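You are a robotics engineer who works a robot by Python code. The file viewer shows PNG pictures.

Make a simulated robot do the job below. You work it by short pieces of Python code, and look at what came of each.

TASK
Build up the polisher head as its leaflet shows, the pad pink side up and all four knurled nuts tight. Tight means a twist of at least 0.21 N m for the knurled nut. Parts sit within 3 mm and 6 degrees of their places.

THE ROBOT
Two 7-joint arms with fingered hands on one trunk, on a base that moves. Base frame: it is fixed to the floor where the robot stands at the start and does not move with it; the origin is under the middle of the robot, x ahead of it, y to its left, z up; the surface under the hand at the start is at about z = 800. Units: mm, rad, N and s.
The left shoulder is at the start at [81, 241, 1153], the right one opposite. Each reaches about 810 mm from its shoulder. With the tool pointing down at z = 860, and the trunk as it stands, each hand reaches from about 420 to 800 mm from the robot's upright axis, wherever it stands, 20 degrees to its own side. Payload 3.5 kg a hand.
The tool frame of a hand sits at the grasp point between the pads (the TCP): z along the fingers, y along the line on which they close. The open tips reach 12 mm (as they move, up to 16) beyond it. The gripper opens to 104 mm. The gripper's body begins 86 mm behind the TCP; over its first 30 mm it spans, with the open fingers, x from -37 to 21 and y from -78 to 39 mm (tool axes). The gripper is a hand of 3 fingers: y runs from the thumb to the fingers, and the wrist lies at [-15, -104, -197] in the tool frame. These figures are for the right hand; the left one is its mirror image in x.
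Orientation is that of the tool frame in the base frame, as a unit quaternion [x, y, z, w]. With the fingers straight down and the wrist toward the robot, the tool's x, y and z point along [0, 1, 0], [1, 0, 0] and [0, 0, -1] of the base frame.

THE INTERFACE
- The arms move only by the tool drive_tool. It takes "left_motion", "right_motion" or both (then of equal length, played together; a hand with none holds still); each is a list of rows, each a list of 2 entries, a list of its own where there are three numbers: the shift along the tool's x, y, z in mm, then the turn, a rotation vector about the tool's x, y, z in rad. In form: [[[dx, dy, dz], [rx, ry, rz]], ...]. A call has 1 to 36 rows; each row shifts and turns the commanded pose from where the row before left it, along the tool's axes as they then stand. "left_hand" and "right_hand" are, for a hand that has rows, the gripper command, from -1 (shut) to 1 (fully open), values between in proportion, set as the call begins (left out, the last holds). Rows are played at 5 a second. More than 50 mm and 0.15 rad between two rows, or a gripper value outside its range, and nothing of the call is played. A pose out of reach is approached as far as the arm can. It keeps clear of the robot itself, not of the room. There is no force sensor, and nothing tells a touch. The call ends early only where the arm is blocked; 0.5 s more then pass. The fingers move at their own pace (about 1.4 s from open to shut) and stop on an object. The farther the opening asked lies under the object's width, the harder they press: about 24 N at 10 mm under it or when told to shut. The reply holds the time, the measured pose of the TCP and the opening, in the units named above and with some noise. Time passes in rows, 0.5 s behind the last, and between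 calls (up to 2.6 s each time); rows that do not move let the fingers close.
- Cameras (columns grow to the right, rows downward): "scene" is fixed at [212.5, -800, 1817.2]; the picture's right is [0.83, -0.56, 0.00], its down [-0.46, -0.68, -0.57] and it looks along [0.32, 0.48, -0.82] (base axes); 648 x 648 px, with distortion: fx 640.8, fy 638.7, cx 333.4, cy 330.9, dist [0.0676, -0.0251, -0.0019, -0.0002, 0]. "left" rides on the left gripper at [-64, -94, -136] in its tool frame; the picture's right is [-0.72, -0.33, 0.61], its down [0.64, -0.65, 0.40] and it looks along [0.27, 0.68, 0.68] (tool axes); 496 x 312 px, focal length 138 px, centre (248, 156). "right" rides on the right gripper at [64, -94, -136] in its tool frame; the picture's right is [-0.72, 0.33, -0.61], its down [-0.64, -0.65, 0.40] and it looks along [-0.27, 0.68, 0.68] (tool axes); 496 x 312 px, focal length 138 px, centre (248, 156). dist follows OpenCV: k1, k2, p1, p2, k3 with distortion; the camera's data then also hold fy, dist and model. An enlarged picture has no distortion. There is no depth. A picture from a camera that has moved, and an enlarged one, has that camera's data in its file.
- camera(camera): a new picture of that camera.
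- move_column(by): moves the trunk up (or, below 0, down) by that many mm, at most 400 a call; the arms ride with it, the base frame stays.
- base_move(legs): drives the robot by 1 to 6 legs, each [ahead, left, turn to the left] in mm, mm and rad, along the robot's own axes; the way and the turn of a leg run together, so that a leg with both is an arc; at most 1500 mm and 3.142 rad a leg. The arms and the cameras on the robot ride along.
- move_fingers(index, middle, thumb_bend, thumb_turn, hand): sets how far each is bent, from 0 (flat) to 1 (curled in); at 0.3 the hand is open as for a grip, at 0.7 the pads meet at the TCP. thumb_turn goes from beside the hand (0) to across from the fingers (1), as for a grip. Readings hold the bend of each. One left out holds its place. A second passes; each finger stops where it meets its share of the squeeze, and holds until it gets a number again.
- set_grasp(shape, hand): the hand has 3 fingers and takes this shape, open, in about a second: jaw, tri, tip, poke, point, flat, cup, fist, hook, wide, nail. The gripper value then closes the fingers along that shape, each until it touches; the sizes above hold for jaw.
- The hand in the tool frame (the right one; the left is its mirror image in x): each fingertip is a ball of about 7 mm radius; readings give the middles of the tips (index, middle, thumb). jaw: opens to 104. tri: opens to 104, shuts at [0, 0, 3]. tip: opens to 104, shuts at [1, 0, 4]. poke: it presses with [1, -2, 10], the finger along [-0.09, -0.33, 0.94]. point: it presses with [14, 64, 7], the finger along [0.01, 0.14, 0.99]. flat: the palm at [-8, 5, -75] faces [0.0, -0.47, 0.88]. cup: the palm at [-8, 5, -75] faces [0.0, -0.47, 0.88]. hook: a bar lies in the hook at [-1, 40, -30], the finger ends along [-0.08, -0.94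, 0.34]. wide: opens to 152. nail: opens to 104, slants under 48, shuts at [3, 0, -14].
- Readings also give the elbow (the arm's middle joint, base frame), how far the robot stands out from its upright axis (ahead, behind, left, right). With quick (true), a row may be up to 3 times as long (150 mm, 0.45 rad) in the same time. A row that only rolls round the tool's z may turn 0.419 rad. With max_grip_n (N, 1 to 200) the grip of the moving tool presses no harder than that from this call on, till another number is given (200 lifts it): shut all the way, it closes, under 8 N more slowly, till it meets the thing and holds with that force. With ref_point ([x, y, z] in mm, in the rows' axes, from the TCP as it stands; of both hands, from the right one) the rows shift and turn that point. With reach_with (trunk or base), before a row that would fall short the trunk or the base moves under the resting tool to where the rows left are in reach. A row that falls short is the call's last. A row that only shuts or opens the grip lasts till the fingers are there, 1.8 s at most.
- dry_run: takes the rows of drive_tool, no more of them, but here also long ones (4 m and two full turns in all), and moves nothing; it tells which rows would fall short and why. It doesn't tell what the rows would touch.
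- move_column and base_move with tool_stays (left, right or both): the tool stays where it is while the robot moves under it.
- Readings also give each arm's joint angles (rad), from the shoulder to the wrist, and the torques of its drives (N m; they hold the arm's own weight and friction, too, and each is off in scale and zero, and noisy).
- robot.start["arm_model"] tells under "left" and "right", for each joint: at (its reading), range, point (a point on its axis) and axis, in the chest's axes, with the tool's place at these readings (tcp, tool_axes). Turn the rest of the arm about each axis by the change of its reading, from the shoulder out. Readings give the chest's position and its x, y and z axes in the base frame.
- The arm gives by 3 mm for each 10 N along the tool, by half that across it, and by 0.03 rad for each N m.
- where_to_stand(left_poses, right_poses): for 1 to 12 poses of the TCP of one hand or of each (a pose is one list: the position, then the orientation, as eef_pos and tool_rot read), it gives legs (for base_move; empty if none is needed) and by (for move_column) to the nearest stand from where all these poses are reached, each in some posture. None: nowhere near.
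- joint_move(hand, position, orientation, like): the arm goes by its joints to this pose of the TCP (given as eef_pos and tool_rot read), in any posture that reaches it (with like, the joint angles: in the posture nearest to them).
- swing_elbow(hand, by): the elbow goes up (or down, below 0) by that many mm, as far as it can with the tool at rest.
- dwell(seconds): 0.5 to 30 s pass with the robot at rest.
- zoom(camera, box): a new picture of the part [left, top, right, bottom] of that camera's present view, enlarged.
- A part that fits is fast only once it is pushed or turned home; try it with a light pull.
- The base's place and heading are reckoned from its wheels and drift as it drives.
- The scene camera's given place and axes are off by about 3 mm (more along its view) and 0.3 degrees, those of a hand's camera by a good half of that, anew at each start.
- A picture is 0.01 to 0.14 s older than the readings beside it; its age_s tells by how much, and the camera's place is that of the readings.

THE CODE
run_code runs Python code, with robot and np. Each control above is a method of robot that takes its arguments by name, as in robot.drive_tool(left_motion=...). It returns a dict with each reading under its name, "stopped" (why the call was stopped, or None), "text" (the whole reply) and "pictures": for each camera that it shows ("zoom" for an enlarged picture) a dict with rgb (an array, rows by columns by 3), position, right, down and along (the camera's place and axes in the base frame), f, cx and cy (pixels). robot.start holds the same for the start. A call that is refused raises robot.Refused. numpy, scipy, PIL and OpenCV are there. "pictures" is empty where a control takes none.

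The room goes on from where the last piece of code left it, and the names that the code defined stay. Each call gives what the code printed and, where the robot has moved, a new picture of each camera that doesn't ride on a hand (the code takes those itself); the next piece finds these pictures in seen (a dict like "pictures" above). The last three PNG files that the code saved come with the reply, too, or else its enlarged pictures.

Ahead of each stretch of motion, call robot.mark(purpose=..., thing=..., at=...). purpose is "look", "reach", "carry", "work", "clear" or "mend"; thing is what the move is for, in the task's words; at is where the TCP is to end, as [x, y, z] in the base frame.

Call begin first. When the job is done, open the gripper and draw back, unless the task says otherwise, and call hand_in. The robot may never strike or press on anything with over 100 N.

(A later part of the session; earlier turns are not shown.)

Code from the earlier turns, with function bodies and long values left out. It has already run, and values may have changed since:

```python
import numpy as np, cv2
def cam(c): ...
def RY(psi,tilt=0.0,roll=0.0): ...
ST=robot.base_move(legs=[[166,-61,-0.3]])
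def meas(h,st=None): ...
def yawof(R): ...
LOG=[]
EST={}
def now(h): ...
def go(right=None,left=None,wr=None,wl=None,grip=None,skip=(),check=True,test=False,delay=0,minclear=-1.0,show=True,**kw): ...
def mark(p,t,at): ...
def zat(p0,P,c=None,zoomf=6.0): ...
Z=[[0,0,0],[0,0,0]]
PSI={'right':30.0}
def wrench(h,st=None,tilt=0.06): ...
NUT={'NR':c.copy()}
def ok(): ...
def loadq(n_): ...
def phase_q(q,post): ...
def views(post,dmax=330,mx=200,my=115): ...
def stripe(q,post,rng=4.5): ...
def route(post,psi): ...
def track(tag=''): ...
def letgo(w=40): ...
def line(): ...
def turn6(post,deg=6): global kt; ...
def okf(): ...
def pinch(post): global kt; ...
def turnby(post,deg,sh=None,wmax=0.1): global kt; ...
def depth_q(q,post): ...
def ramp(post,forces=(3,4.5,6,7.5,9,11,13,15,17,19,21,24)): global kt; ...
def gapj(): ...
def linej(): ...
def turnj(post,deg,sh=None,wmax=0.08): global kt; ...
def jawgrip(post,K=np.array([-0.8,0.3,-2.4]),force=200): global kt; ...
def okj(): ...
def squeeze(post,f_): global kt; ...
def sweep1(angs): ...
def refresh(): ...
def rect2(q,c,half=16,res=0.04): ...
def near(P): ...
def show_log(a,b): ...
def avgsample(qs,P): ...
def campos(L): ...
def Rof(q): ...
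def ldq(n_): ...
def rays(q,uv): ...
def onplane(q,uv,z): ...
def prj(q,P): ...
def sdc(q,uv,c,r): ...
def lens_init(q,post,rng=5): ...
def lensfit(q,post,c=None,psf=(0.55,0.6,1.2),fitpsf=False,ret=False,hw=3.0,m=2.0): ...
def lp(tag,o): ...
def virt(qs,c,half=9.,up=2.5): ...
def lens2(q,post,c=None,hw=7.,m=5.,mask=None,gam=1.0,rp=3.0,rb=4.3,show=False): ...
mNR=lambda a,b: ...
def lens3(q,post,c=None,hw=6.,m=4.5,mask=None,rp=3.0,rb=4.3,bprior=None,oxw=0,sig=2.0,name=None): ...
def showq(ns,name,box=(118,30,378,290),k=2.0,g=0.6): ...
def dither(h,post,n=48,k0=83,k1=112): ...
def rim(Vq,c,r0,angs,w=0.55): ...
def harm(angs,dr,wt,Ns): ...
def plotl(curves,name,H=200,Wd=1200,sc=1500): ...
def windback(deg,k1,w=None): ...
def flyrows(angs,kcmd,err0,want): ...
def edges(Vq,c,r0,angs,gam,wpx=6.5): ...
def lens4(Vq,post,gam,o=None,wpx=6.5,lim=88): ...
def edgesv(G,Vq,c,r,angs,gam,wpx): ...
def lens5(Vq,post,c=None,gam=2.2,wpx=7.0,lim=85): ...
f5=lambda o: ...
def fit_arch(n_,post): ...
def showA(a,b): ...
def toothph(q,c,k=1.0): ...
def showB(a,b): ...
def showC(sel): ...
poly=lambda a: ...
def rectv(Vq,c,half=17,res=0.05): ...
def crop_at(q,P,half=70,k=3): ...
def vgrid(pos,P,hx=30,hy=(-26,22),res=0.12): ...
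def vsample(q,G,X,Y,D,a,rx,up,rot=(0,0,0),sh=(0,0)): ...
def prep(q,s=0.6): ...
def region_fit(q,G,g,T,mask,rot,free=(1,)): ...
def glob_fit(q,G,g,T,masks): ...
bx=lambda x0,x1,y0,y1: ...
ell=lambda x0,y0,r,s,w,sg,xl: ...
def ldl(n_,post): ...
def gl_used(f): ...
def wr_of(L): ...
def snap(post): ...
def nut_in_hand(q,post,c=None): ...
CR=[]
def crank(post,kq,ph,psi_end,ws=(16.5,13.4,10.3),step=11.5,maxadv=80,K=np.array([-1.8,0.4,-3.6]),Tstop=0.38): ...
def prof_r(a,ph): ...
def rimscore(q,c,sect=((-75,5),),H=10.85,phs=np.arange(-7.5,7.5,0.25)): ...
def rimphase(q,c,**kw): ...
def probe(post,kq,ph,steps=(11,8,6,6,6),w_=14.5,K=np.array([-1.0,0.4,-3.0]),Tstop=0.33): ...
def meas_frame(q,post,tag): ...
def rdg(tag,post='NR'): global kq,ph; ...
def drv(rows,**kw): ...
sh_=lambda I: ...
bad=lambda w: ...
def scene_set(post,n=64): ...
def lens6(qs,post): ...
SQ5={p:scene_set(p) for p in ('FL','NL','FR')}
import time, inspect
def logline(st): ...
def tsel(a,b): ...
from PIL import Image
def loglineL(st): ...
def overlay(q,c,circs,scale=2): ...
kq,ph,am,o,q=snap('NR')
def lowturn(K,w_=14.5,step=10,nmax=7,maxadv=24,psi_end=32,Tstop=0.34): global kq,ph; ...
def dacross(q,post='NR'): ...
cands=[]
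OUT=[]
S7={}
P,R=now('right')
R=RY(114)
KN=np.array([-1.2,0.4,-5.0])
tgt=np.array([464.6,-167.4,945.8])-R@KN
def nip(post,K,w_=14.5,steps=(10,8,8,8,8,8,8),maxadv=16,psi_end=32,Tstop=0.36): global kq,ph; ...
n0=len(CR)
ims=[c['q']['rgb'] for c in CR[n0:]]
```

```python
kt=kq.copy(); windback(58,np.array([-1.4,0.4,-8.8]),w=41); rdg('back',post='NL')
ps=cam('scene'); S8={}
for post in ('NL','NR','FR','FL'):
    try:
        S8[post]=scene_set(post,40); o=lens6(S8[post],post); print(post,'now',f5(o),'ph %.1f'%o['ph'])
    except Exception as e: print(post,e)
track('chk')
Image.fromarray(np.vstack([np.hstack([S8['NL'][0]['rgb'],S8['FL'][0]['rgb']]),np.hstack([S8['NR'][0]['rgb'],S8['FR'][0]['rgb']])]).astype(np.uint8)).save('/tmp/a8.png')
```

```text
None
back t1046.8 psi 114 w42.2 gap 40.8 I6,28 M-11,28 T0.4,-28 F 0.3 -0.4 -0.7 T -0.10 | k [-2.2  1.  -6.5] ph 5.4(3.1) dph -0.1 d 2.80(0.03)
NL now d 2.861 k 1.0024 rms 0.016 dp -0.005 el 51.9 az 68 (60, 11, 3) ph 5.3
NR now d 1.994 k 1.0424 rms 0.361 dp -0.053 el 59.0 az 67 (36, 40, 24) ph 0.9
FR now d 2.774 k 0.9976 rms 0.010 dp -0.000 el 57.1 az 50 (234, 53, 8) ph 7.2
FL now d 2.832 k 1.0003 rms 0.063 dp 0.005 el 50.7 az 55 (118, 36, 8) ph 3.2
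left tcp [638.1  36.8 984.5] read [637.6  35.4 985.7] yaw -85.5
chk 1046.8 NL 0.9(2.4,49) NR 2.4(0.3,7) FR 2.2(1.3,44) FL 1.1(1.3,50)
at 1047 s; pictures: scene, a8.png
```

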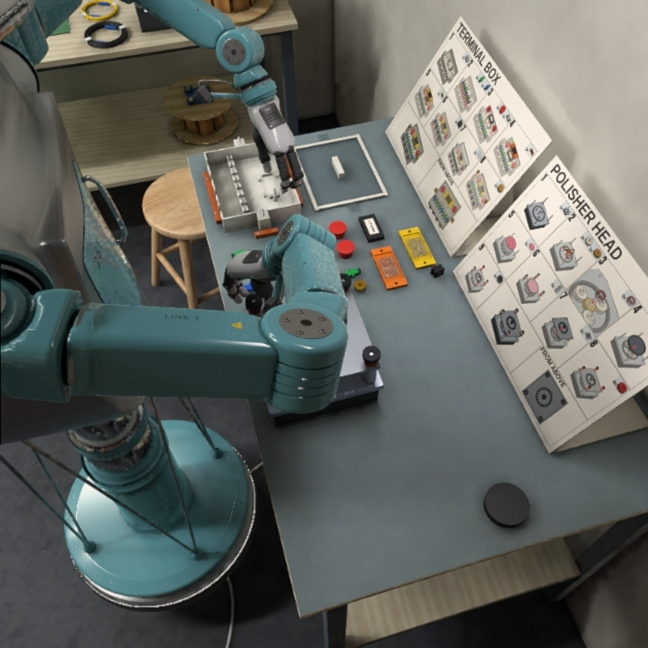

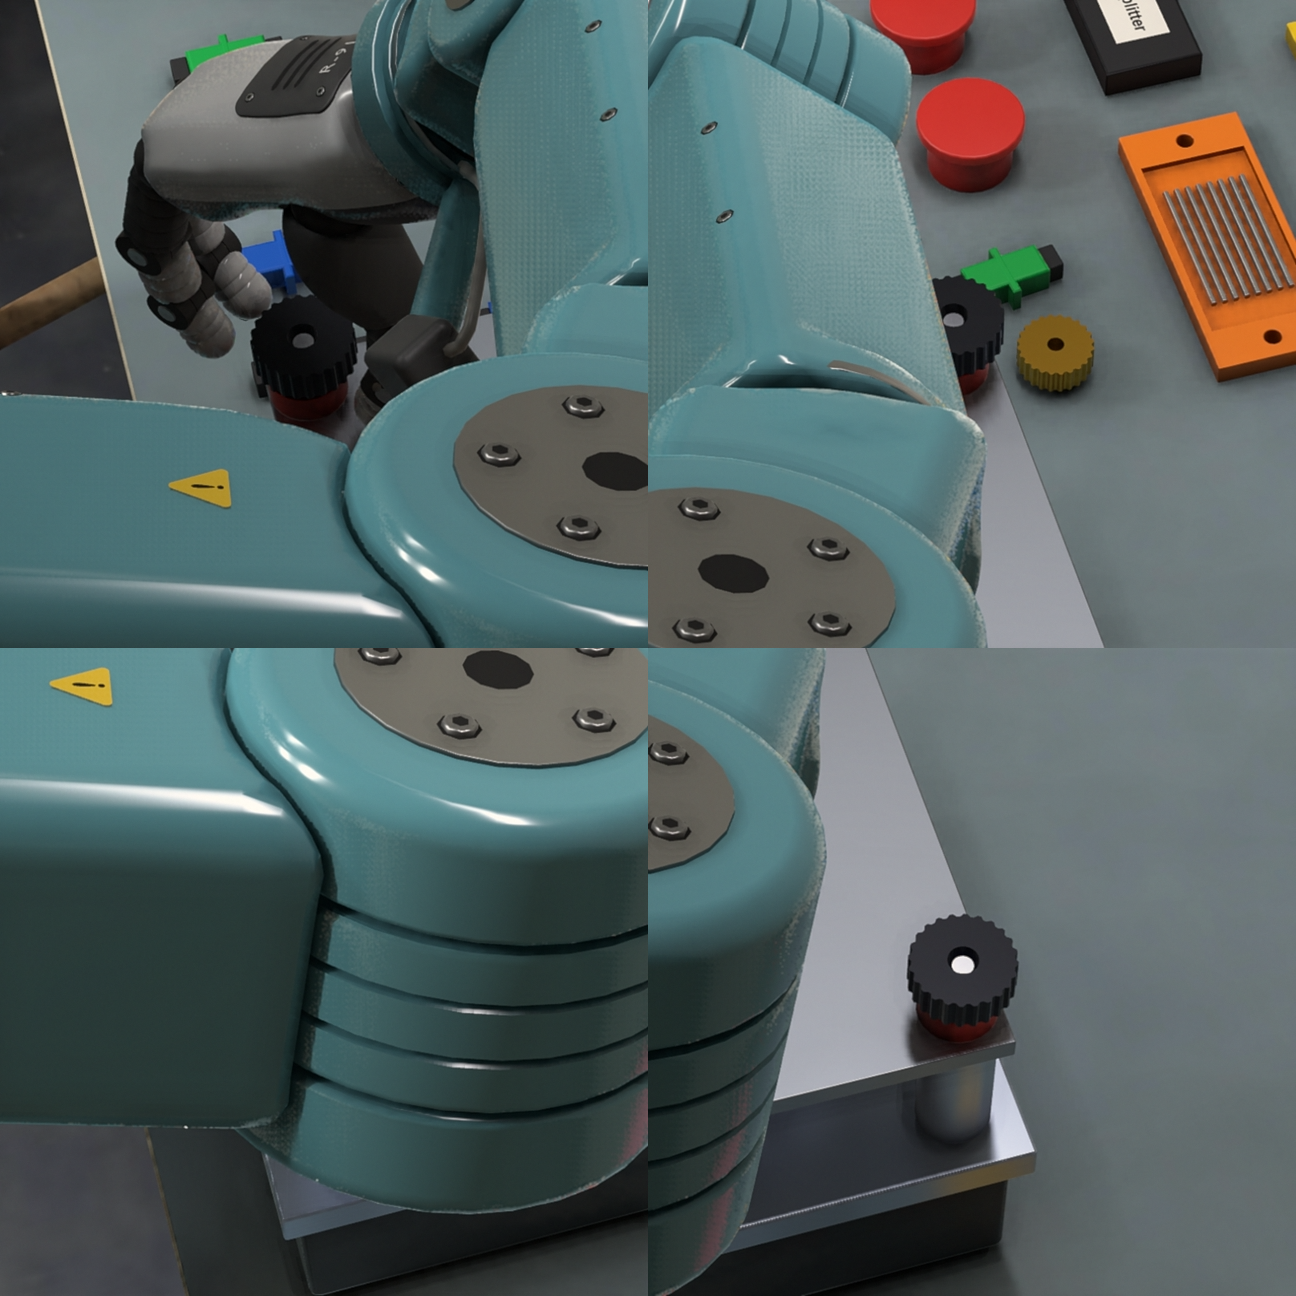

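```python
def lowturn2(post,K,w_=14.5,step=11,nmax=7,maxadv=26,dstop=2.67,psi_end=32):
    global kq,ph
    tot=0; ds=[]
    def rd(tag,lo_):
        global kq,ph
        nonlocal tot
        w=wrench('right')[0]; t=ST['right_fingertips']; kq,p2,am,o,q=snap(post); adv=((ph-p2)-lo_)%15+lo_; ph=p2; tot+=adv
        CR.append(dict(clock=ST['clock'],q=q,ph=p2,w=w,kq=kq,post=post,d=o['d']))
        print('%s t%.1f psi %.0f w%.1f gap %.1f T%.1f,%.0f z %.1f F %.1f %.1f %.1f T %.2f | k %s ph %.1f(%.1f) adv %.1f tot %.1f d %.2f(%.2f)'%(tag,ST['clock'],PSI['right'],ST['right_gripper_width'],gapj(),t[2][0],t[2][1],ST['right_eef_pos'][2],w[0],w[1],w[2],w[5],kq.round(1),p2,am,adv,tot,o['d'],o['rms'])); return w,adv,o['d']
    d=kq-K
    if d[2]>0.8:
        mark('reach','knurled nut',now('right')[0]+now('right')[1]@d); drv([[d.tolist(),[0,0,0]]]); rd('down',-7.5); d=kq-K
    if kq[2]>-8.0: print('not low enough'); return 0
    d=0.8*d; mark('work','knurled nut',now('right')[0]+now('right')[1]@d)
    r=drv([[d.tolist(),[0,0,0]],Z,Z],right_hand=-1+2*w_/104,max_grip_n=200); why='steps done'; Ts=[]
    try:
        w,adv,d_=rd('grip',-7.5); ds.append(d_)
        for i in range(nmax):
            if r['stopped']: why='blocked'; break
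            if gapj()<8 or w[2]>6 or w[2]<-16 or np.hypot(w[0],w[1])>13: why='pads slid'; break
            if PSI['right']-step<psi_end: why='range'; break
            sh=np.clip(0.3*(kq-K)*[1,1,0]-np.array([0.12,0.12,0.0])*w[:3],-0.7,0.7); a=float(np.radians(step))
            r=drv([[sh.tolist(),[0,0,a]]],ref_point=[float(kq[0]),float(kq[1]),0.]); PSI['right']-=step
            w,adv,d_=rd('turn',-(15-step)/2-1.5); Ts.append(w[5]); ds.append(d_)
            if len(Ts)>1 and min(Ts[-2:])>=0.36: why='twist held'; break
            if tot>=12 and np.mean(ds[-2:])<=dstop and np.mean(ds[-2:])<=np.mean(ds[:2])-0.03: why='depth reached'; break
            if tot>=maxadv: why='advance reached'; break
    finally:
        letgo(42)
    print(why); rd('open',-7.5); return tot
n0=len(CR); tot=lowturn2('NL',np.array([-1.4,0.4,-9.2]))
ims=[c['q']['rgb'] for c in CR[n0:]][-9:]
while len(ims)<9: ims.append(ims[-1]*0)
Image.fromarray(np.vstack([np.hstack(ims[i:i+3]) for i in (0,3,6)]).astype(np.uint8)).save('/tmp/a6.png')
```

```text
down t1047.3 psi 114 w42.2 gap 40.8 T0.4,-28 z 938.3 F -0.3 1.0 1.5 T 0.01 | k [-1.3  0.8 -8.4] ph 5.4(2.9) adv -0.1 tot -0.1 d 2.78(0.04)
grip t1048.9 psi 114 w14.2 gap 10.0 T0.9,-13 z 933.2 F -4.9 2.3 -6.8 T 0.08 | k [ -2.3   1.5 -13. ] ph -2.1(0.7) adv -7.4 tot -7.5 d 2.74(0.04)
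turn t1049.9 psi 103 w14.1 gap 16.4 T-0.1,-17 z 934.7 F -1.3 0.7 -5.0 T 0.06 | k [ -1.6  -0.1 -12.1] ph -4.8(1.2) adv 2.7 tot -4.8 d 2.71(0.03)
turn t1050.9 psi 92 w15.6 gap 17.0 T-2.0,-17 z 935.0 F 2.4 1.2 -1.9 T 0.02 | k [  0.3  -0.4 -12.6] ph -5.5(1.9) adv 0.6 tot -4.2 d 2.72(0.03)
turn t1052.0 psi 81 w14.5 gap 17.8 T-3.4,-18 z 934.3 F 2.7 1.3 -2.0 T 0.11 | k [ -1.6   0.7 -12.2] ph -5.8(1.2) adv 0.4 tot -3.8 d 2.71(0.03)
turn t1052.8 psi 70 w14.9 gap 17.2 T0.9,-17 z 933.7 F -1.7 -0.3 -1.9 T -0.05 | k [ -2.6   1.5 -12.6] ph -5.8(1.0) adv -0.1 tot -3.9 d 2.73(0.03)
turn t1053.9 psi 59 w14.6 gap 17.2 T-0.2,-18 z 933.8 F -2.5 0.7 -3.4 T -0.01 | k [ -2.1   0.6 -12.7] ph -5.4(1.0) adv -0.4 tot -4.2 d 2.71(0.03)
turn t1054.8 psi 48 w15.1 gap 17.3 T-1.9,-18 z 934.2 F 1.2 0.3 -2.5 T 0.04 | k [ -2.    1.1 -12. ] ph -5.5(0.9) adv 0.1 tot -4.1 d 2.70(0.03)
turn t1055.7 psi 37 w14.7 gap 17.8 T-1.9,-18 z 934.4 F 3.0 3.1 -0.8 T 0.06 | k [ -1.9   0.5 -12.4] ph -5.9(1.0) adv 0.4 tot -3.7 d 2.73(0.03)
steps done
open t1056.8 psi 37 w41.7 gap 41.9 T-0.8,-29 z 934.7 F 0.4 1.0 1.6 T -0.01 | k [ -2.3  -1.2 -13.2] ph -6.5(1.9) adv 0.6 tot -3.1 d 2.82(0.03)
at 1057 s; pictures: scene, a6.png
```

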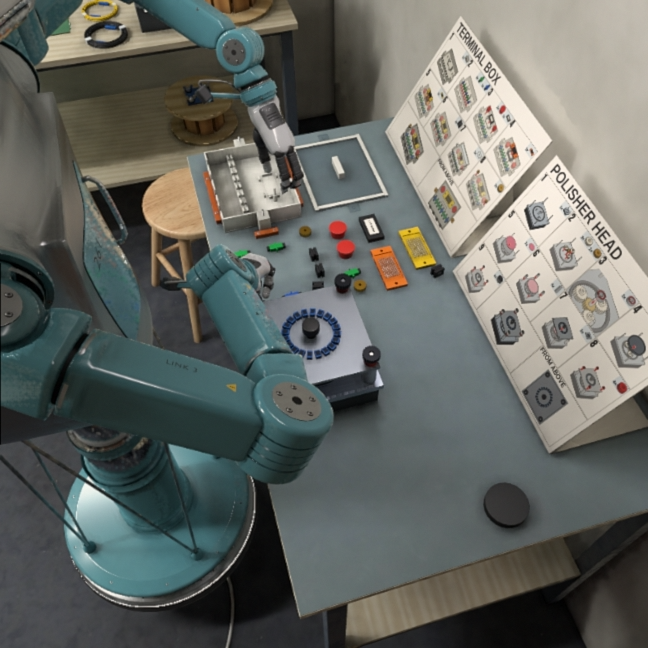

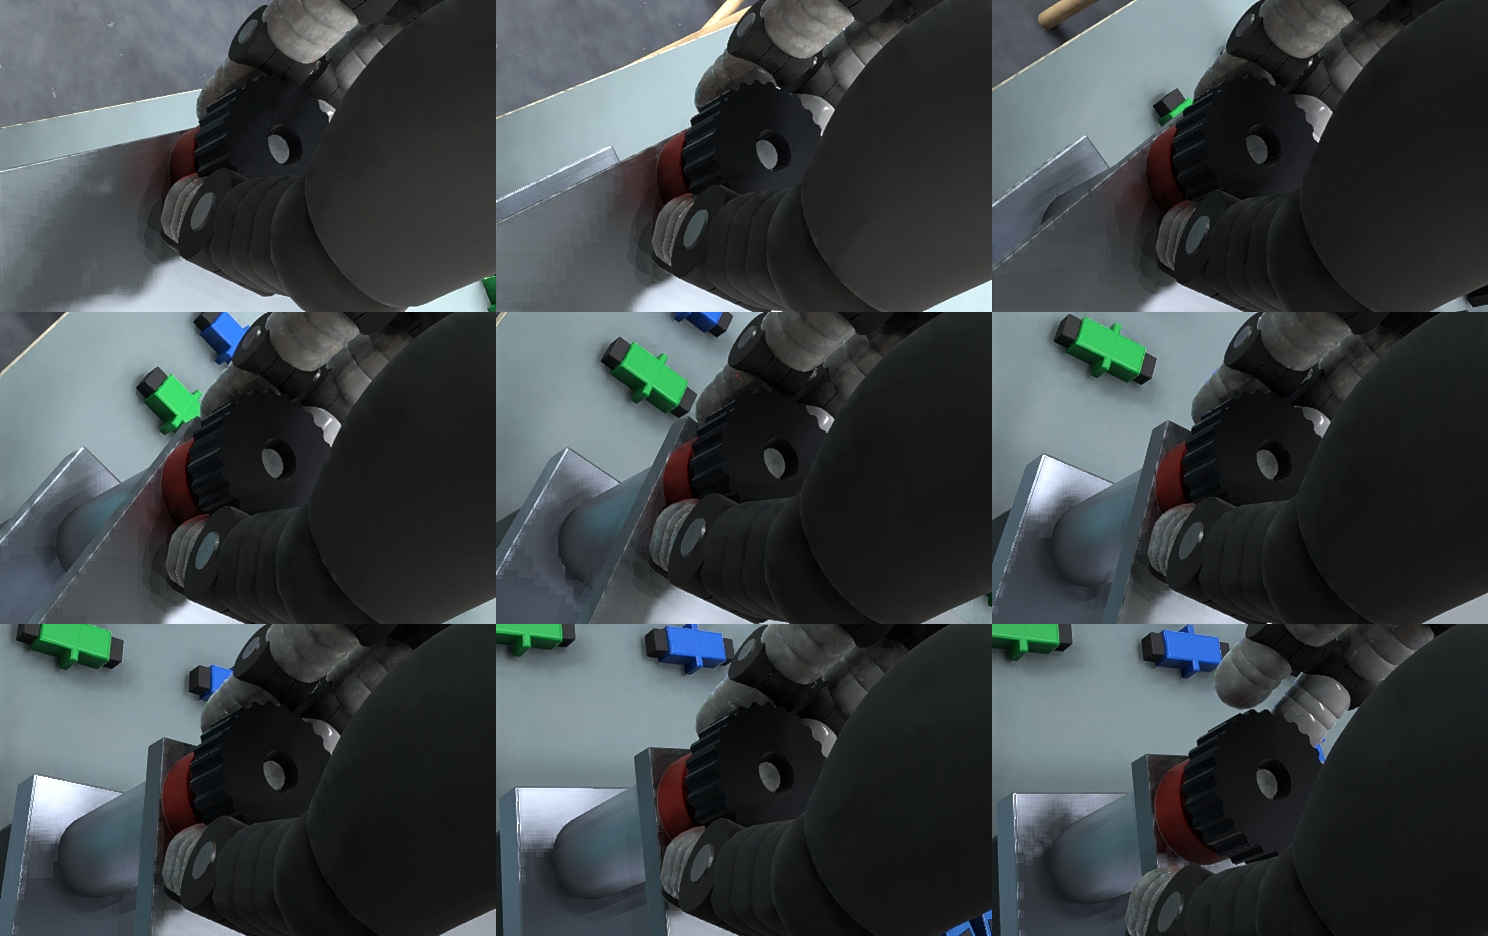

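```python
ps=cam('scene'); S9={}
for post in ('FR','FL'):
    S9[post]=scene_set(post,48); o=lens6(S9[post],post); print(post,'now',f5(o),'ph %.1f'%o['ph'])
track('chk')
print([ (round(c['clock'],1),round(c['d'],3)) for c in CR if c.get('post')=='NL'])
Image.fromarray(np.hstack([S9['FR'][0]['rgb'],S9['FL'][0]['rgb']]).astype(np.uint8)).save('/tmp/a8.png')
```

```text
FR now d 2.778 k 0.9974 rms 0.010 dp -0.000 el 57.1 az 50 (234, 53, 8) ph 6.0
FL now d 2.817 k 0.9997 rms 0.011 dp -0.001 el 50.7 az 55 (113, 35, 5) ph 6.5
left tcp [638.5  36.8 984.4] read [638.5  35.8 984.5] yaw -85.5
chk 1056.8 NL -7.2(2.6,36) NR 2.1(0.3,16) FR 2.1(1.1,44) FL 2.9(1.2,50)
[(1047.3, np.float64(2.777)), (1048.9, np.float64(2.742)), (1049.9, np.float64(2.709)), (1050.9, np.float64(2.721)), (1052.0, np.float64(2.712)), (1052.8, np.float64(2.73)), (1053.9, np.float64(2.706)), (1054.8, np.float64(2.704)), (1055.7, np.float64(2.734)), (1056.8, np.float64(2.821))]
at 1057 s; pictures: a8.png
```

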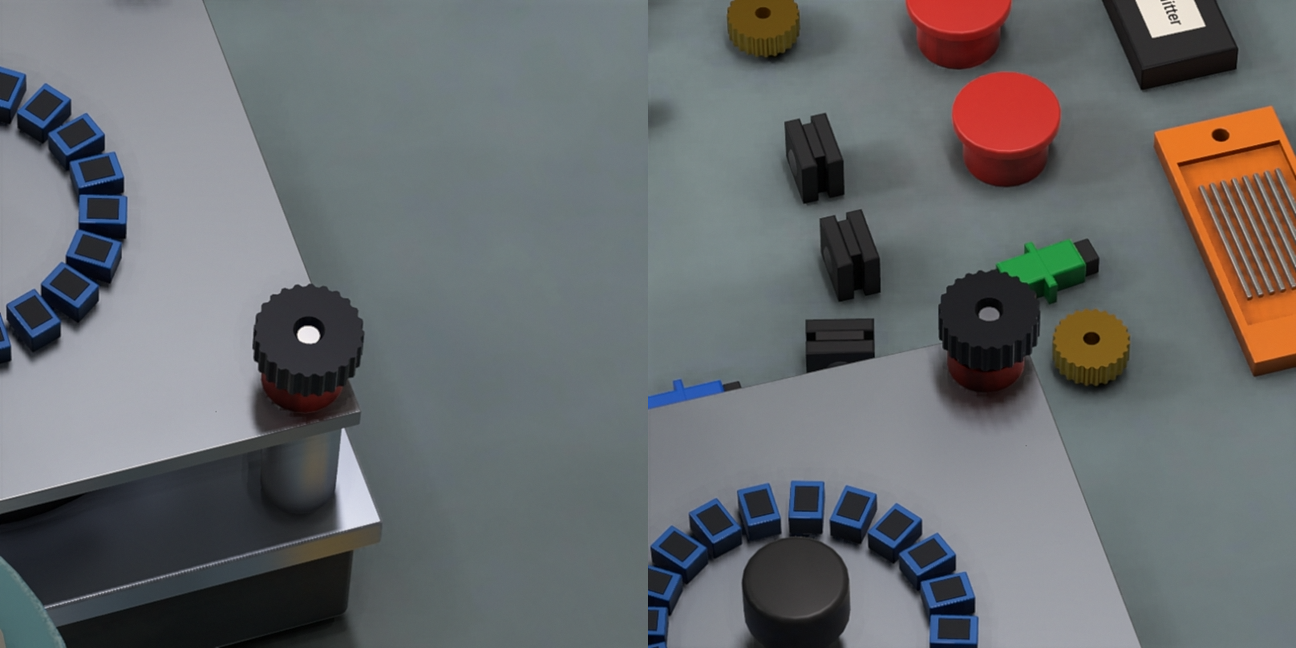

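```python
t0=time.time()
byn={o['n']:o for o in OUT}; groups=[]; 
for i,c in enumerate(cands):
    if not (6335<=c[0]<=6760 or 7190<=c[0]<=7520): continue
    if c[0] in byn or not groups: groups.append([c])
    else: groups[-1].append(c)
print(len(groups),[len(g) for g in groups])
GR=[]
for g in groups:
    ds=[];phs=[];az_=[]
    for n_,post,p,dd in g[:6]:
        try:
            q=ldq(n_); c,_=lens_init(q,post,rng=6); o=lens5(virt([q],c),post,c=c)
            if o['rms']<0.07 and abs(o['k']-1)<0.03: ds.append(o['d']); phs.append(toothph(q,o['c'],0.997)[0]); az_.append(o['az'])
        except Exception as e: pass
    o=byn.get(g[0][0],{})
    if ds: print(g[0][0],g[0][1],'t~%.0f'%o.get('clock',0),'az %.0f'%np.mean(az_),'d',np.round(ds,2),'ph',np.round(phs,1))
print(time.time()-t0)
```

```text
48 [1, 1, 1, 1, 1, 3, 1, 1, 1, 1, 1, 1, 1, 1, 1, 1, 1, 1, 1, 1, 1, 1, 4, 1, 1, 1, 1, 1, 1, 1, 1, 1, 1, 1, 1, 1, 1, 1, 1, 1, 1, 1, 1, 1, 1, 1, 1, 1]
6335 FL t~791 az 37 d [2.86] ph [2.8]
6357 FL t~794 az 38 d [2.84] ph [3.4]
6377 FL t~795 az 28 d [2.85] ph [1.6]
6396 FL t~797 az 18 d [2.87] ph [-3.9]
6418 FL t~800 az 35 d [2.86] ph [-5.7]
6441 FL t~801 az 35 d [2.83 2.87 2.98] ph [-5.7 -5.8 -5.7]
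6487 FL t~801 az 35 d [2.84] ph [-5.7]
6508 FL t~804 az 34 d [2.84] ph [-6.8]
6537 FL t~804 az 34 d [2.88] ph [-6.1]
6557 FL t~805 az 34 d [2.87] ph [-6.1]
6572 FL t~807 az 30 d [2.87] ph [-5.9]
6588 FL t~808 az 30 d [2.87] ph [-3.2]
6604 FL t~808 az 31 d [2.92] ph [6.8]
6619 FL t~810 az 25 d [2.88] ph [3.4]
6636 FL t~811 az 18 d [2.84] ph [-2.3]
6652 FL t~812 az 13 d [2.8] ph [6.9]
6665 FL t~814 az 7 d [2.8] ph [5.]
6681 FL t~816 az 1 d [2.77] ph [-3.]
6692 FL t~816 az -4 d [2.75] ph [3.5]
6704 FL t~817 az -11 d [2.8] ph [2.1]
6713 FL t~818 az -17 d [2.7] ph [-5.]
6727 FL t~822 az -17 d [2.86] ph [-5.3]
6741 FL t~822 az -17 d [2.85 2.84 2.84 2.9 ] ph [-5.4 -5.2 -5.3 -5.3]
6758 NL t~827 az 42 d [2.85] ph [-0.5]
7194 FR t~900 az 65 d [2.76] ph [1.]
7205 FR t~901 az 66 d [2.66] ph [1.2]
7213 FR t~905 az 55 d [2.67] ph [0.6]
7221 FR t~908 az 45 d [2.79] ph [-1.9]
7232 FR t~910 az 46 d [2.8] ph [-1.9]
7242 FR t~914 az 45 d [2.7] ph [-1.6]
7249 FR t~916 az 34 d [2.72] ph [-1.8]
7258 FR t~918 az 26 d [2.69] ph [-3.]
7267 FR t~918 az 18 d [2.71] ph [-6.9]
7279 FR t~918 az 18 d [2.81] ph [3.1]
7309 FL t~925 az 47 d [2.79] ph [-3.]
7332 FL t~926 az 46 d [2.66] ph [-2.9]
7350 FL t~929 az 33 d [2.68] ph [-2.9]
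7368 FL t~932 az 25 d [2.67] ph [-4.7]
7386 FL t~933 az 19 d [2.67] ph [2.4]
7401 FL t~934 az 18 d [2.8] ph [2.9]
7420 NL t~938 az 72 d [2.89] ph [5.7]
7433 NL t~941 az 71 d [2.85] ph [5.8]
7442 NL t~943 az 59 d [2.87] ph [-1.6]
7453 NL t~944 az 49 d [2.81] ph [4.3]
7464 NL t~945 az 39 d [2.79] ph [-6.]
7476 NL t~946 az 29 d [2.77] ph [0.5]
7487 NL t~948 az 23 d [2.77] ph [-5.4]
7498 NL t~949 az 23 d [2.84] ph [-4.5]
8.083168268203735
at 1057 s; pictures: none, as the robot has not moved
```

```python
for st in LOG:
    if 927<st['clock']<932: 
        P,R=meas('right',st); print(st['clock'],st['right_eef_pos'],'%.0f'%yawof(R),(P+R@np.array([-0.8,0.3,-2.9])).round(1))
P,R0=now('right'); R=RY(92); KF=np.array([-1.4,0.4,-7.8]); tgt=NUT['FL']-R@KF; print(tgt)
mark('reach','knurled nut',tgt)
go(right=[(np.array([P[0],P[1],976.]),R0,14,12),(np.array([tgt[0],tgt[1],976.]),R,28,12),(tgt+[0,0,10],R,12,0),(tgt,R,6,0)],wr=43)
PSI['right']=92; EST.pop('right',None)
rdg('FL',post='FL'); print(ST['right_eef_pos'])
Image.fromarray(CR[-1]['q']['rgb'].astype(np.uint8)).resize((992,624)).save('/tmp/a5.png')
```

```text
927.5 [617.6, -213.9, 942.2] 79 [ 618.5 -213.8  945.1]
928.3 [617.7, -213.9, 942.2] 79 [ 618.6 -213.8  945.1]
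929.4 [615.3, -214.1, 942.3] 67 [ 616.2 -214.1  945.2]
930.0 [615.7, -214.6, 942.3] 67 [ 616.6 -214.6  945.2]
930.9 [615.7, -214.6, 942.4] 60 [ 616.5 -214.7  945.3]
931.4 [615.7, -214.6, 942.5] 60 [ 616.5 -214.7  945.4]
931.9 [618.0, -214.5, 942.2] 60 [ 618.8 -214.6  945.1]
[ 616.35212297 -215.33277192  938.        ]
right rows 16 clear 6.6 nNL @0
right at [ 616.7 -215.9  938.8] err [ 0.3 -0.6  0.8] [-0.11 -0.   -0.05] w 42.4 stopped None
FL t1060.4 psi 92 w42.4 gap 41.9 I6,28 M-11,28 T-0.8,-29 F 0.1 -0.2 0.6 T 0.08 | k [-0.3  0.7 -7.1] ph 6.7(3.7) dph -1.8 d 2.82(0.03)
[616.7, -215.9, 938.8]
at 1060 s; pictures: scene, a5.png
```

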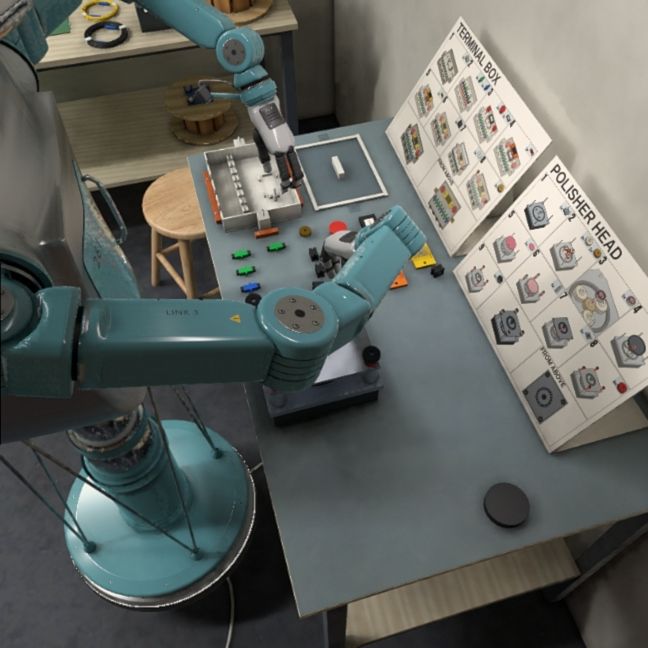

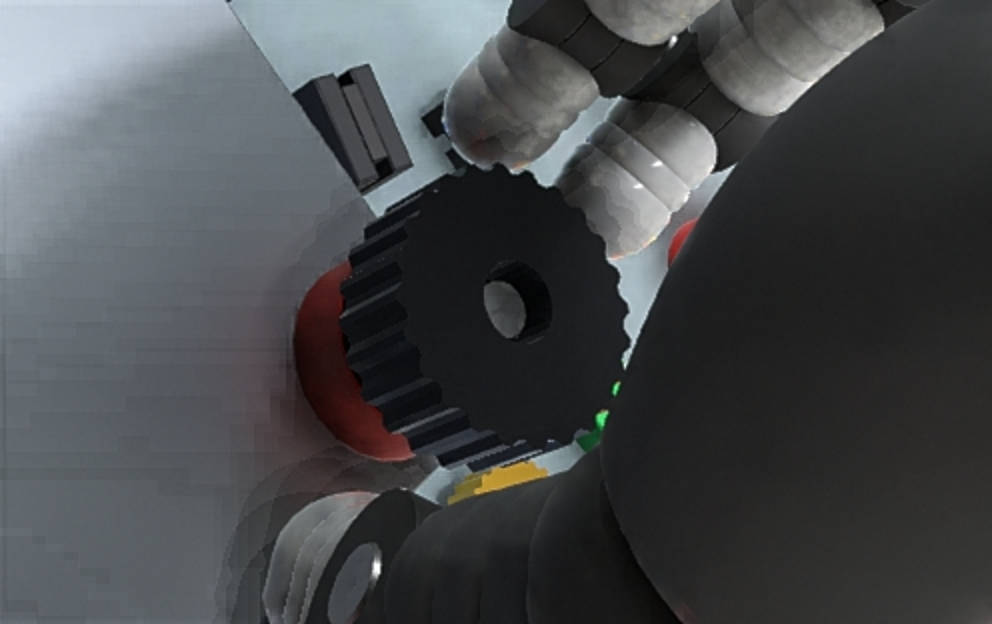

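```python
def lowturn3(post,K,w_=14.5,step=10,nmax=6,maxadv=17,psi_end=20,Fz0=-6.5):
    global kq,ph
    tot=0; ds=[]
    def rd(tag,lo_):
        global kq,ph
        nonlocal tot
        w=wrench('right')[0]; t=ST['right_fingertips']; kq,p2,am,o,q=snap(post); adv=((ph-p2)-lo_)%15+lo_; ph=p2; tot+=adv
        CR.append(dict(clock=ST['clock'],q=q,ph=p2,w=w,kq=kq,post=post,d=o['d']))
        print('%s t%.1f psi %.0f w%.1f gap %.1f T%.1f,%.0f z %.1f F %.1f %.1f %.1f T %.2f | k %s ph %.1f(%.1f) adv %.1f tot %.1f d %.2f(%.2f)'%(tag,ST['clock'],PSI['right'],ST['right_gripper_width'],gapj(),t[2][0],t[2][1],ST['right_eef_pos'][2],w[0],w[1],w[2],w[5],kq.round(1),p2,am,adv,tot,o['d'],o['rms'])); return w,adv,o['d']
    d=kq-K
    if d[2]>0.8:
        mark('reach','knurled nut',now('right')[0]+now('right')[1]@d); drv([[d.tolist(),[0,0,0]]]); rd('down',-7.5); d=kq-K
    if kq[2]>-7.8: print('not low enough'); return 0
    d=0.7*d*[1,1,0]; mark('work','knurled nut',now('right')[0]+now('right')[1]@d)
    r=drv([[d.tolist(),[0,0,0]],Z,Z],right_hand=-1+2*w_/104,max_grip_n=200); why='steps done'; Ts=[]
    try:
        w,adv,d_=rd('grip',-5.5); ds.append(d_)
        for i in range(nmax):
            if r['stopped']: why='blocked'; break
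            if gapj()<8 or w[2]>9 or w[2]<-17 or np.hypot(w[0],w[1])>13: why='pads slid'; break
            if PSI['right']-step<psi_end: why='range'; break
            sh=np.clip(0.3*(kq-K)*[1,1,0]-np.array([0.12,0.12,0.0])*w[:3],-0.7,0.7); a=float(np.radians(step))
            if kq[2]<-10.0 and w[2]>Fz0: sh[2]=max(0.25*(Fz0-w[2]),-1.2)
            r=drv([[sh.tolist(),[0,0,a/2]],[[0,0,0],[0,0,a/2]]],ref_point=[float(kq[0]),float(kq[1]),0.]); PSI['right']-=step
            w,adv,d_=rd('turn',-(15-step)/2-1.5); Ts.append(w[5]); ds.append(d_)
            if len(Ts)>1 and min(Ts[-2:])>=0.36: why='twist held'; break
            if tot>=maxadv and np.mean(ds[-2:])<2.70: why='advance reached'; break
            if tot>=maxadv+12: why='advance reached (knurls)'; break
    finally:
        letgo(42)
    print(why); rd('open',-7.5); return tot
n0=len(CR); tot=lowturn3('FL',np.array([-1.4,0.4,-8.9]))
ims=[c['q']['rgb'] for c in CR[n0:]][-9:]
while len(ims)<9: ims.append(ims[-1]*0)
Image.fromarray(np.vstack([np.hstack(ims[i:i+3]) for i in (0,3,6)]).astype(np.uint8)).save('/tmp/a6.png')
```

```text
down t1060.9 psi 92 w42.4 gap 41.9 T-0.8,-29 z 937.4 F 0.4 -0.2 0.1 T 0.10 | k [-2.1  1.4 -9. ] ph 6.7(2.8) adv -0.1 tot -0.1 d 2.80(0.04)
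grip t1062.5 psi 92 w13.3 gap 10.9 T0.7,-14 z 931.4 F -4.6 0.0 -7.4 T 0.10 | k [ -2.6   1.6 -13.9] ph 6.1(0.7) adv 0.6 tot 0.5 d 2.70(0.04)
turn t1064.2 psi 82 w14.9 gap 19.2 T0.3,-18 z 937.6 F -1.6 1.7 -5.2 T 0.00 | k [-1.4  0.7 -8.6] ph 6.2(1.6) adv -0.1 tot 0.5 d 2.70(0.03)
turn t1065.3 psi 72 w15.4 gap 18.0 T-2.9,-18 z 940.8 F 3.5 -0.0 1.3 T -0.05 | k [-0.7 -0.1 -5.2] ph 6.3(2.1) adv -0.1 tot 0.3 d 2.77(0.03)
turn t1066.5 psi 62 w9.8 gap 17.5 T-4.1,-19 z 937.4 F 2.9 -2.2 -1.5 T 0.02 | k [ -0.8  -0.  -10.1] ph 6.9(1.0) adv -0.6 tot -0.3 d 2.75(0.03)
turn t1067.8 psi 52 w11.3 gap 16.3 T0.6,-18 z 937.5 F -3.1 -2.3 -8.6 T -0.04 | k [-4.3  0.2 -8.4] ph 5.2(0.4) adv 1.7 tot 1.5 d 2.72(0.03)
turn t1069.2 psi 42 w12.6 gap 16.3 T-0.2,-19 z 943.2 F -1.8 -0.9 6.0 T -0.07 | k [-0.4 -2.2 -4.3] ph 7.2(3.3) adv -2.0 tot -0.5 d 2.77(0.05)
turn t1070.3 psi 32 w11.0 gap 15.9 T-1.9,-18 z 941.9 F -2.3 -2.6 4.0 T 0.01 | k [-3.   0.5 -3.3] ph 6.2(2.1) adv 1.0 tot 0.4 d 2.75(0.03)
steps done
open t1072.2 psi 32 w41.4 gap 41.6 T0.1,-29 z 939.5 F 0.1 1.5 1.9 T -0.11 | k [-1.  -0.  -6.6] ph 5.8(3.0) adv 0.4 tot 0.8 d 2.81(0.03)
at 1072 s; pictures: scene, a6.png
```

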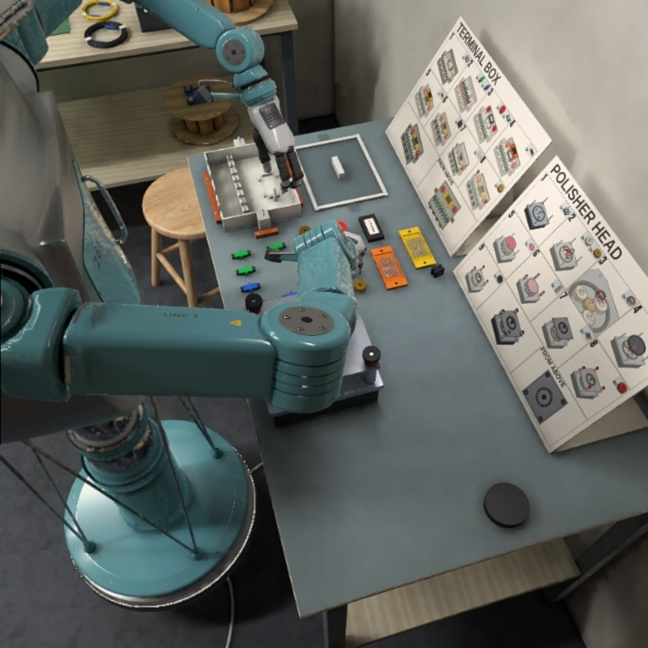

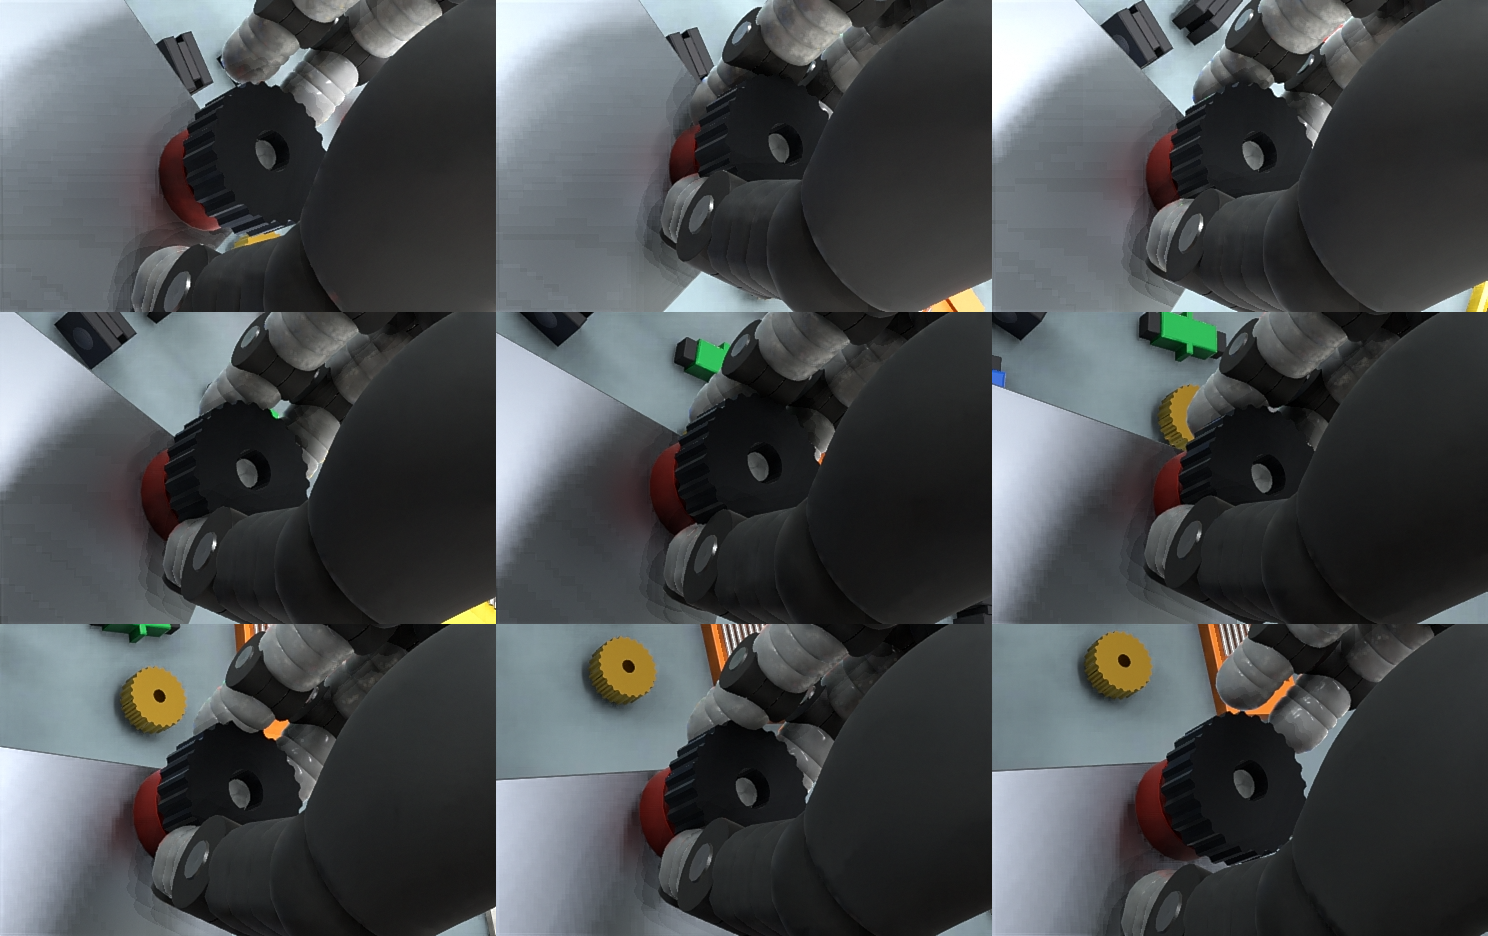

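```python
P,R=now('right'); tgt=np.array([330,-580,1015.]); mark('clear','knurled nut',tgt)
go(right=[(np.array([P[0],P[1],990.]),R,14,14),(tgt,RY(10),36,0)],wr=60)
ps=cam('scene'); S10={}
for post in ('NL','NR','FR','FL'):
    S10[post]=scene_set(post,48); o=lens6(S10[post],post); print(post,f5(o),'ph %.1f'%o['ph'],'c',o['c'].round(2))
track('end')
q1=zat(ps,np.array([517.,-267,900]),zoomf=2.6)
Image.fromarray(q1['rgb'].astype(np.uint8)).resize((1100,1100),Image.LANCZOS).save('/tmp/a9.png')
Image.fromarray(np.vstack([np.hstack([S10['NL'][0]['rgb'],S10['FL'][0]['rgb']]),np.hstack([S10['NR'][0]['rgb'],S10['FR'][0]['rgb']])]).astype(np.uint8)).save('/tmp/a8.png')
```

```text
right rows 18 clear 15.3 nFL @0
right at [ 328.5 -579.3 1011.5] err [-1.5  0.7 -3.5] [-0.32 -0.03 -0.18] w 57.7 stopped None
NL d 2.836 k 1.0001 rms 0.012 dp -0.002 el 51.9 az 68 (79, 27, 5) ph -5.0 c [ 464.99 -166.96  945.8 ]
NR d 2.793 k 0.9974 rms 0.016 dp -0.001 el 59.0 az 67 (146, 38, 7) ph 4.4 c [ 417.45 -319.77  945.82]
FR d 2.776 k 0.9975 rms 0.011 dp -0.001 el 57.1 az 50 (234, 53, 8) ph -6.2 c [ 570.23 -367.31  945.8 ]
FL d 2.828 k 0.9998 rms 0.011 dp -0.001 el 50.7 az 55 (113, 35, 5) ph 5.5 c [ 617.77 -214.51  945.8 ]
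left tcp [638.2  36.8 984.1] read [637.7  35.7 985.2] yaw -85.4
end 1076.3 NL -7.2(2.7,50) NR 2.0(0.7,50) FR 2.3(1.1,41) FL 3.8(0.9,50)
at 1076 s; pictures: scene, a9.png, a8.png
```

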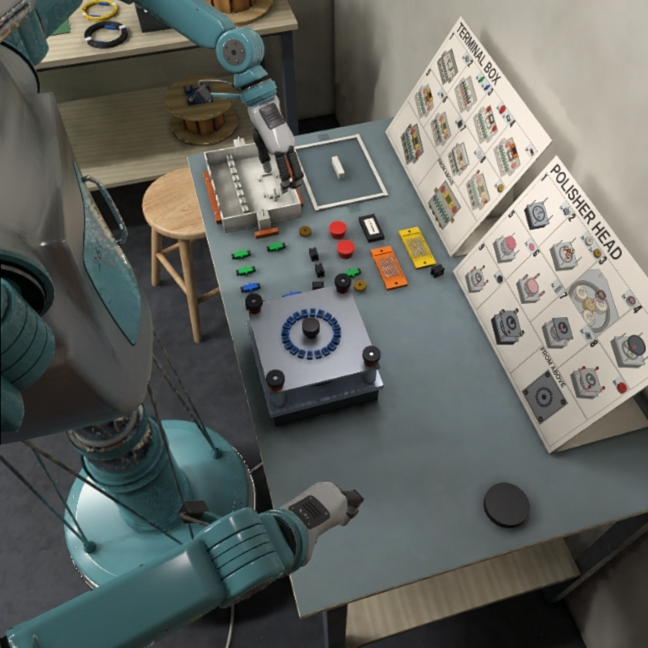

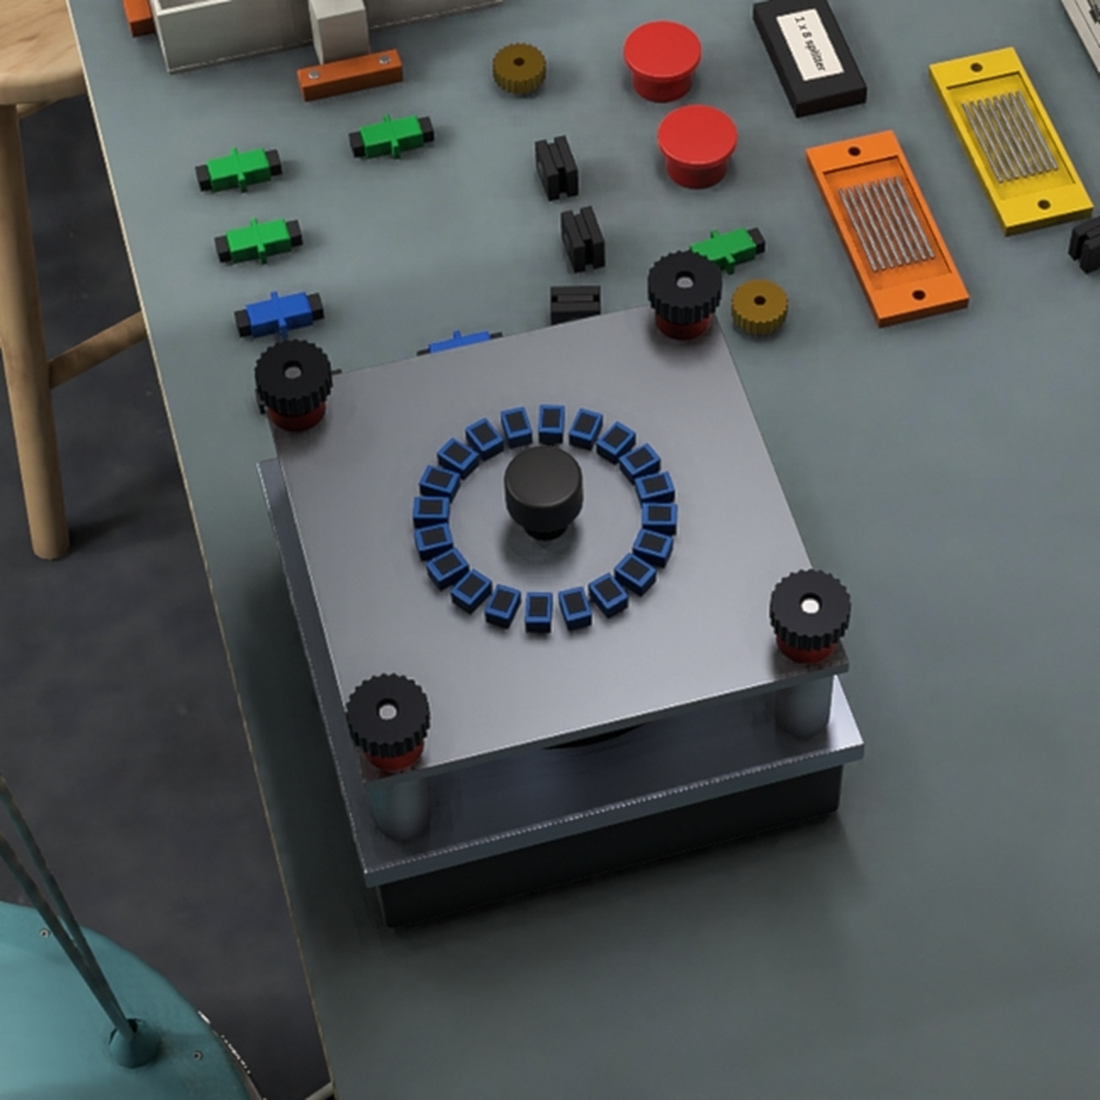

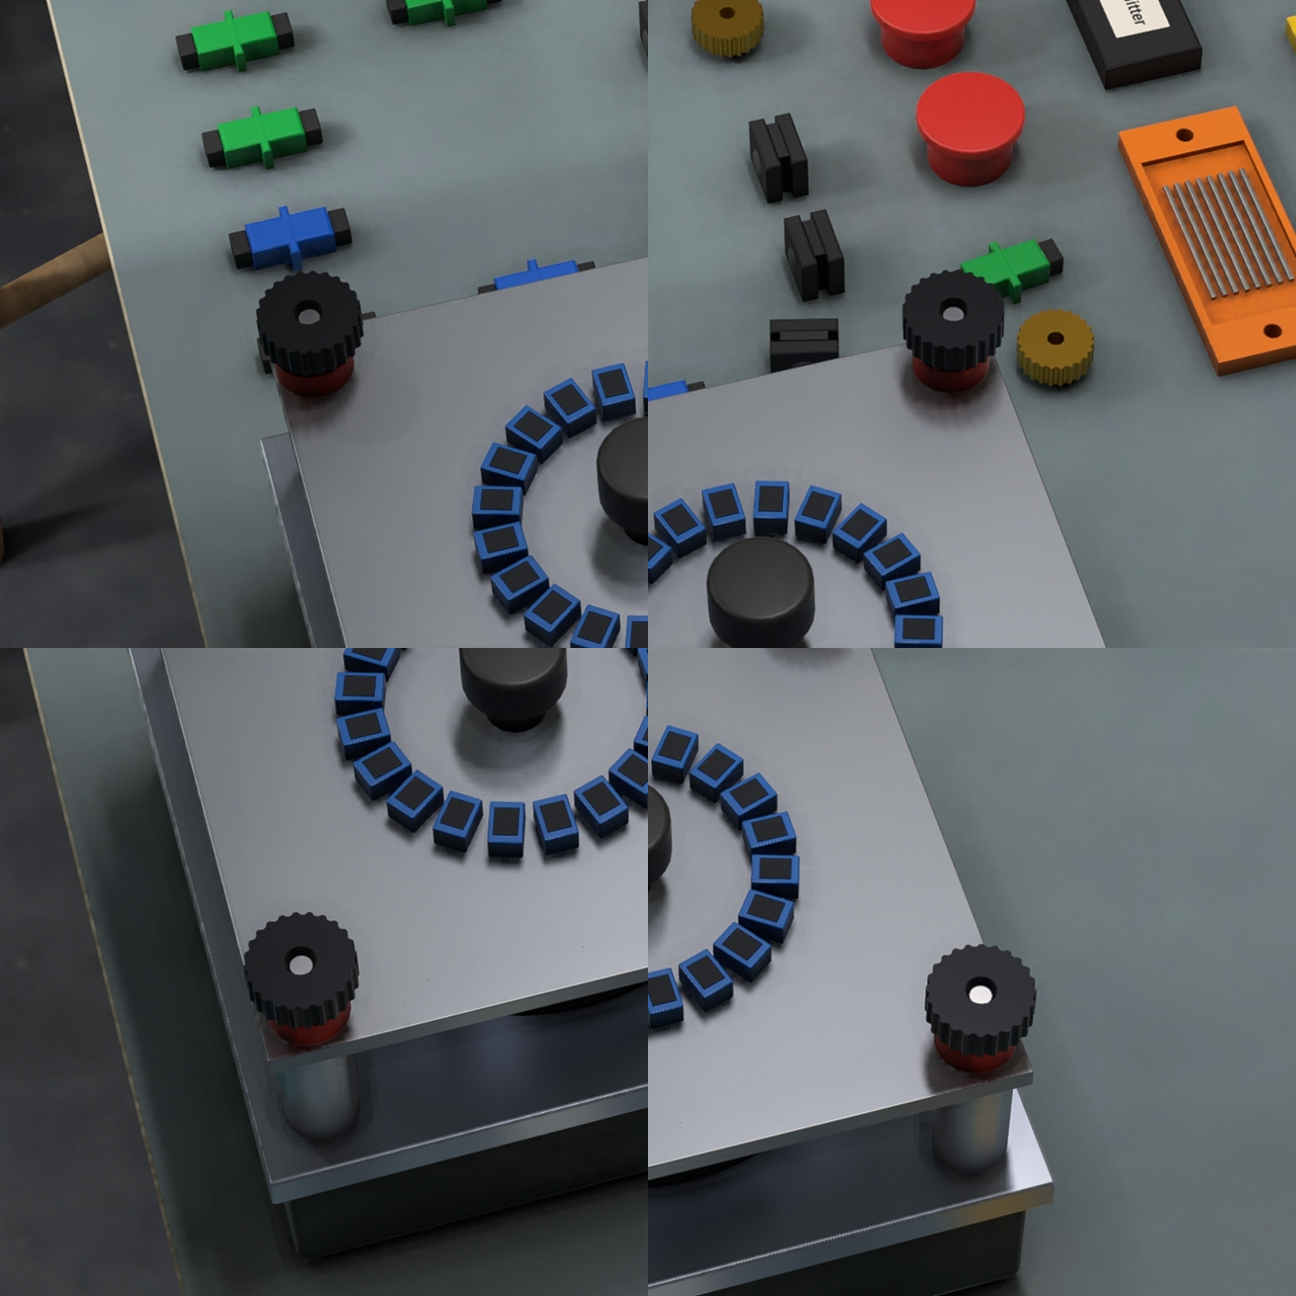

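```python
s0_=robot.start['pictures']['scene']['rgb']; s1_=robot.camera(camera='scene')['pictures']['scene']['rgb']
Image.fromarray(np.hstack([s0_[100:620,150:648],s1_[100:620,150:648]]).astype(np.uint8)).resize((1494,780),Image.LANCZOS).save('/tmp/b1.png')
z1=robot.zoom(camera='scene',box=[448,170,648,370])['pictures']['zoom']['rgb']; z2=robot.zoom(camera='scene',box=[468,280,648,460])['pictures']['zoom']['rgb']
Image.fromarray(np.hstack([z1,z2]).astype(np.uint8)).save('/tmp/b2.png')
z3=robot.zoom(camera='scene',box=[455,455,563,563])['pictures']['zoom']['rgb']; Image.fromarray(z3.astype(np.uint8)).save('/tmp/b3.png')
print(ST['left_eef_pos'], ST['left_gripper_width'], ST['right_eef_pos'], ST['right_gripper_width'])
```

```text
[637.7, 35.7, 985.2] 46.0 [328.5, -579.3, 1011.5] 57.7
at 1076 s; pictures: b1.png, b2.png, b3.png
```

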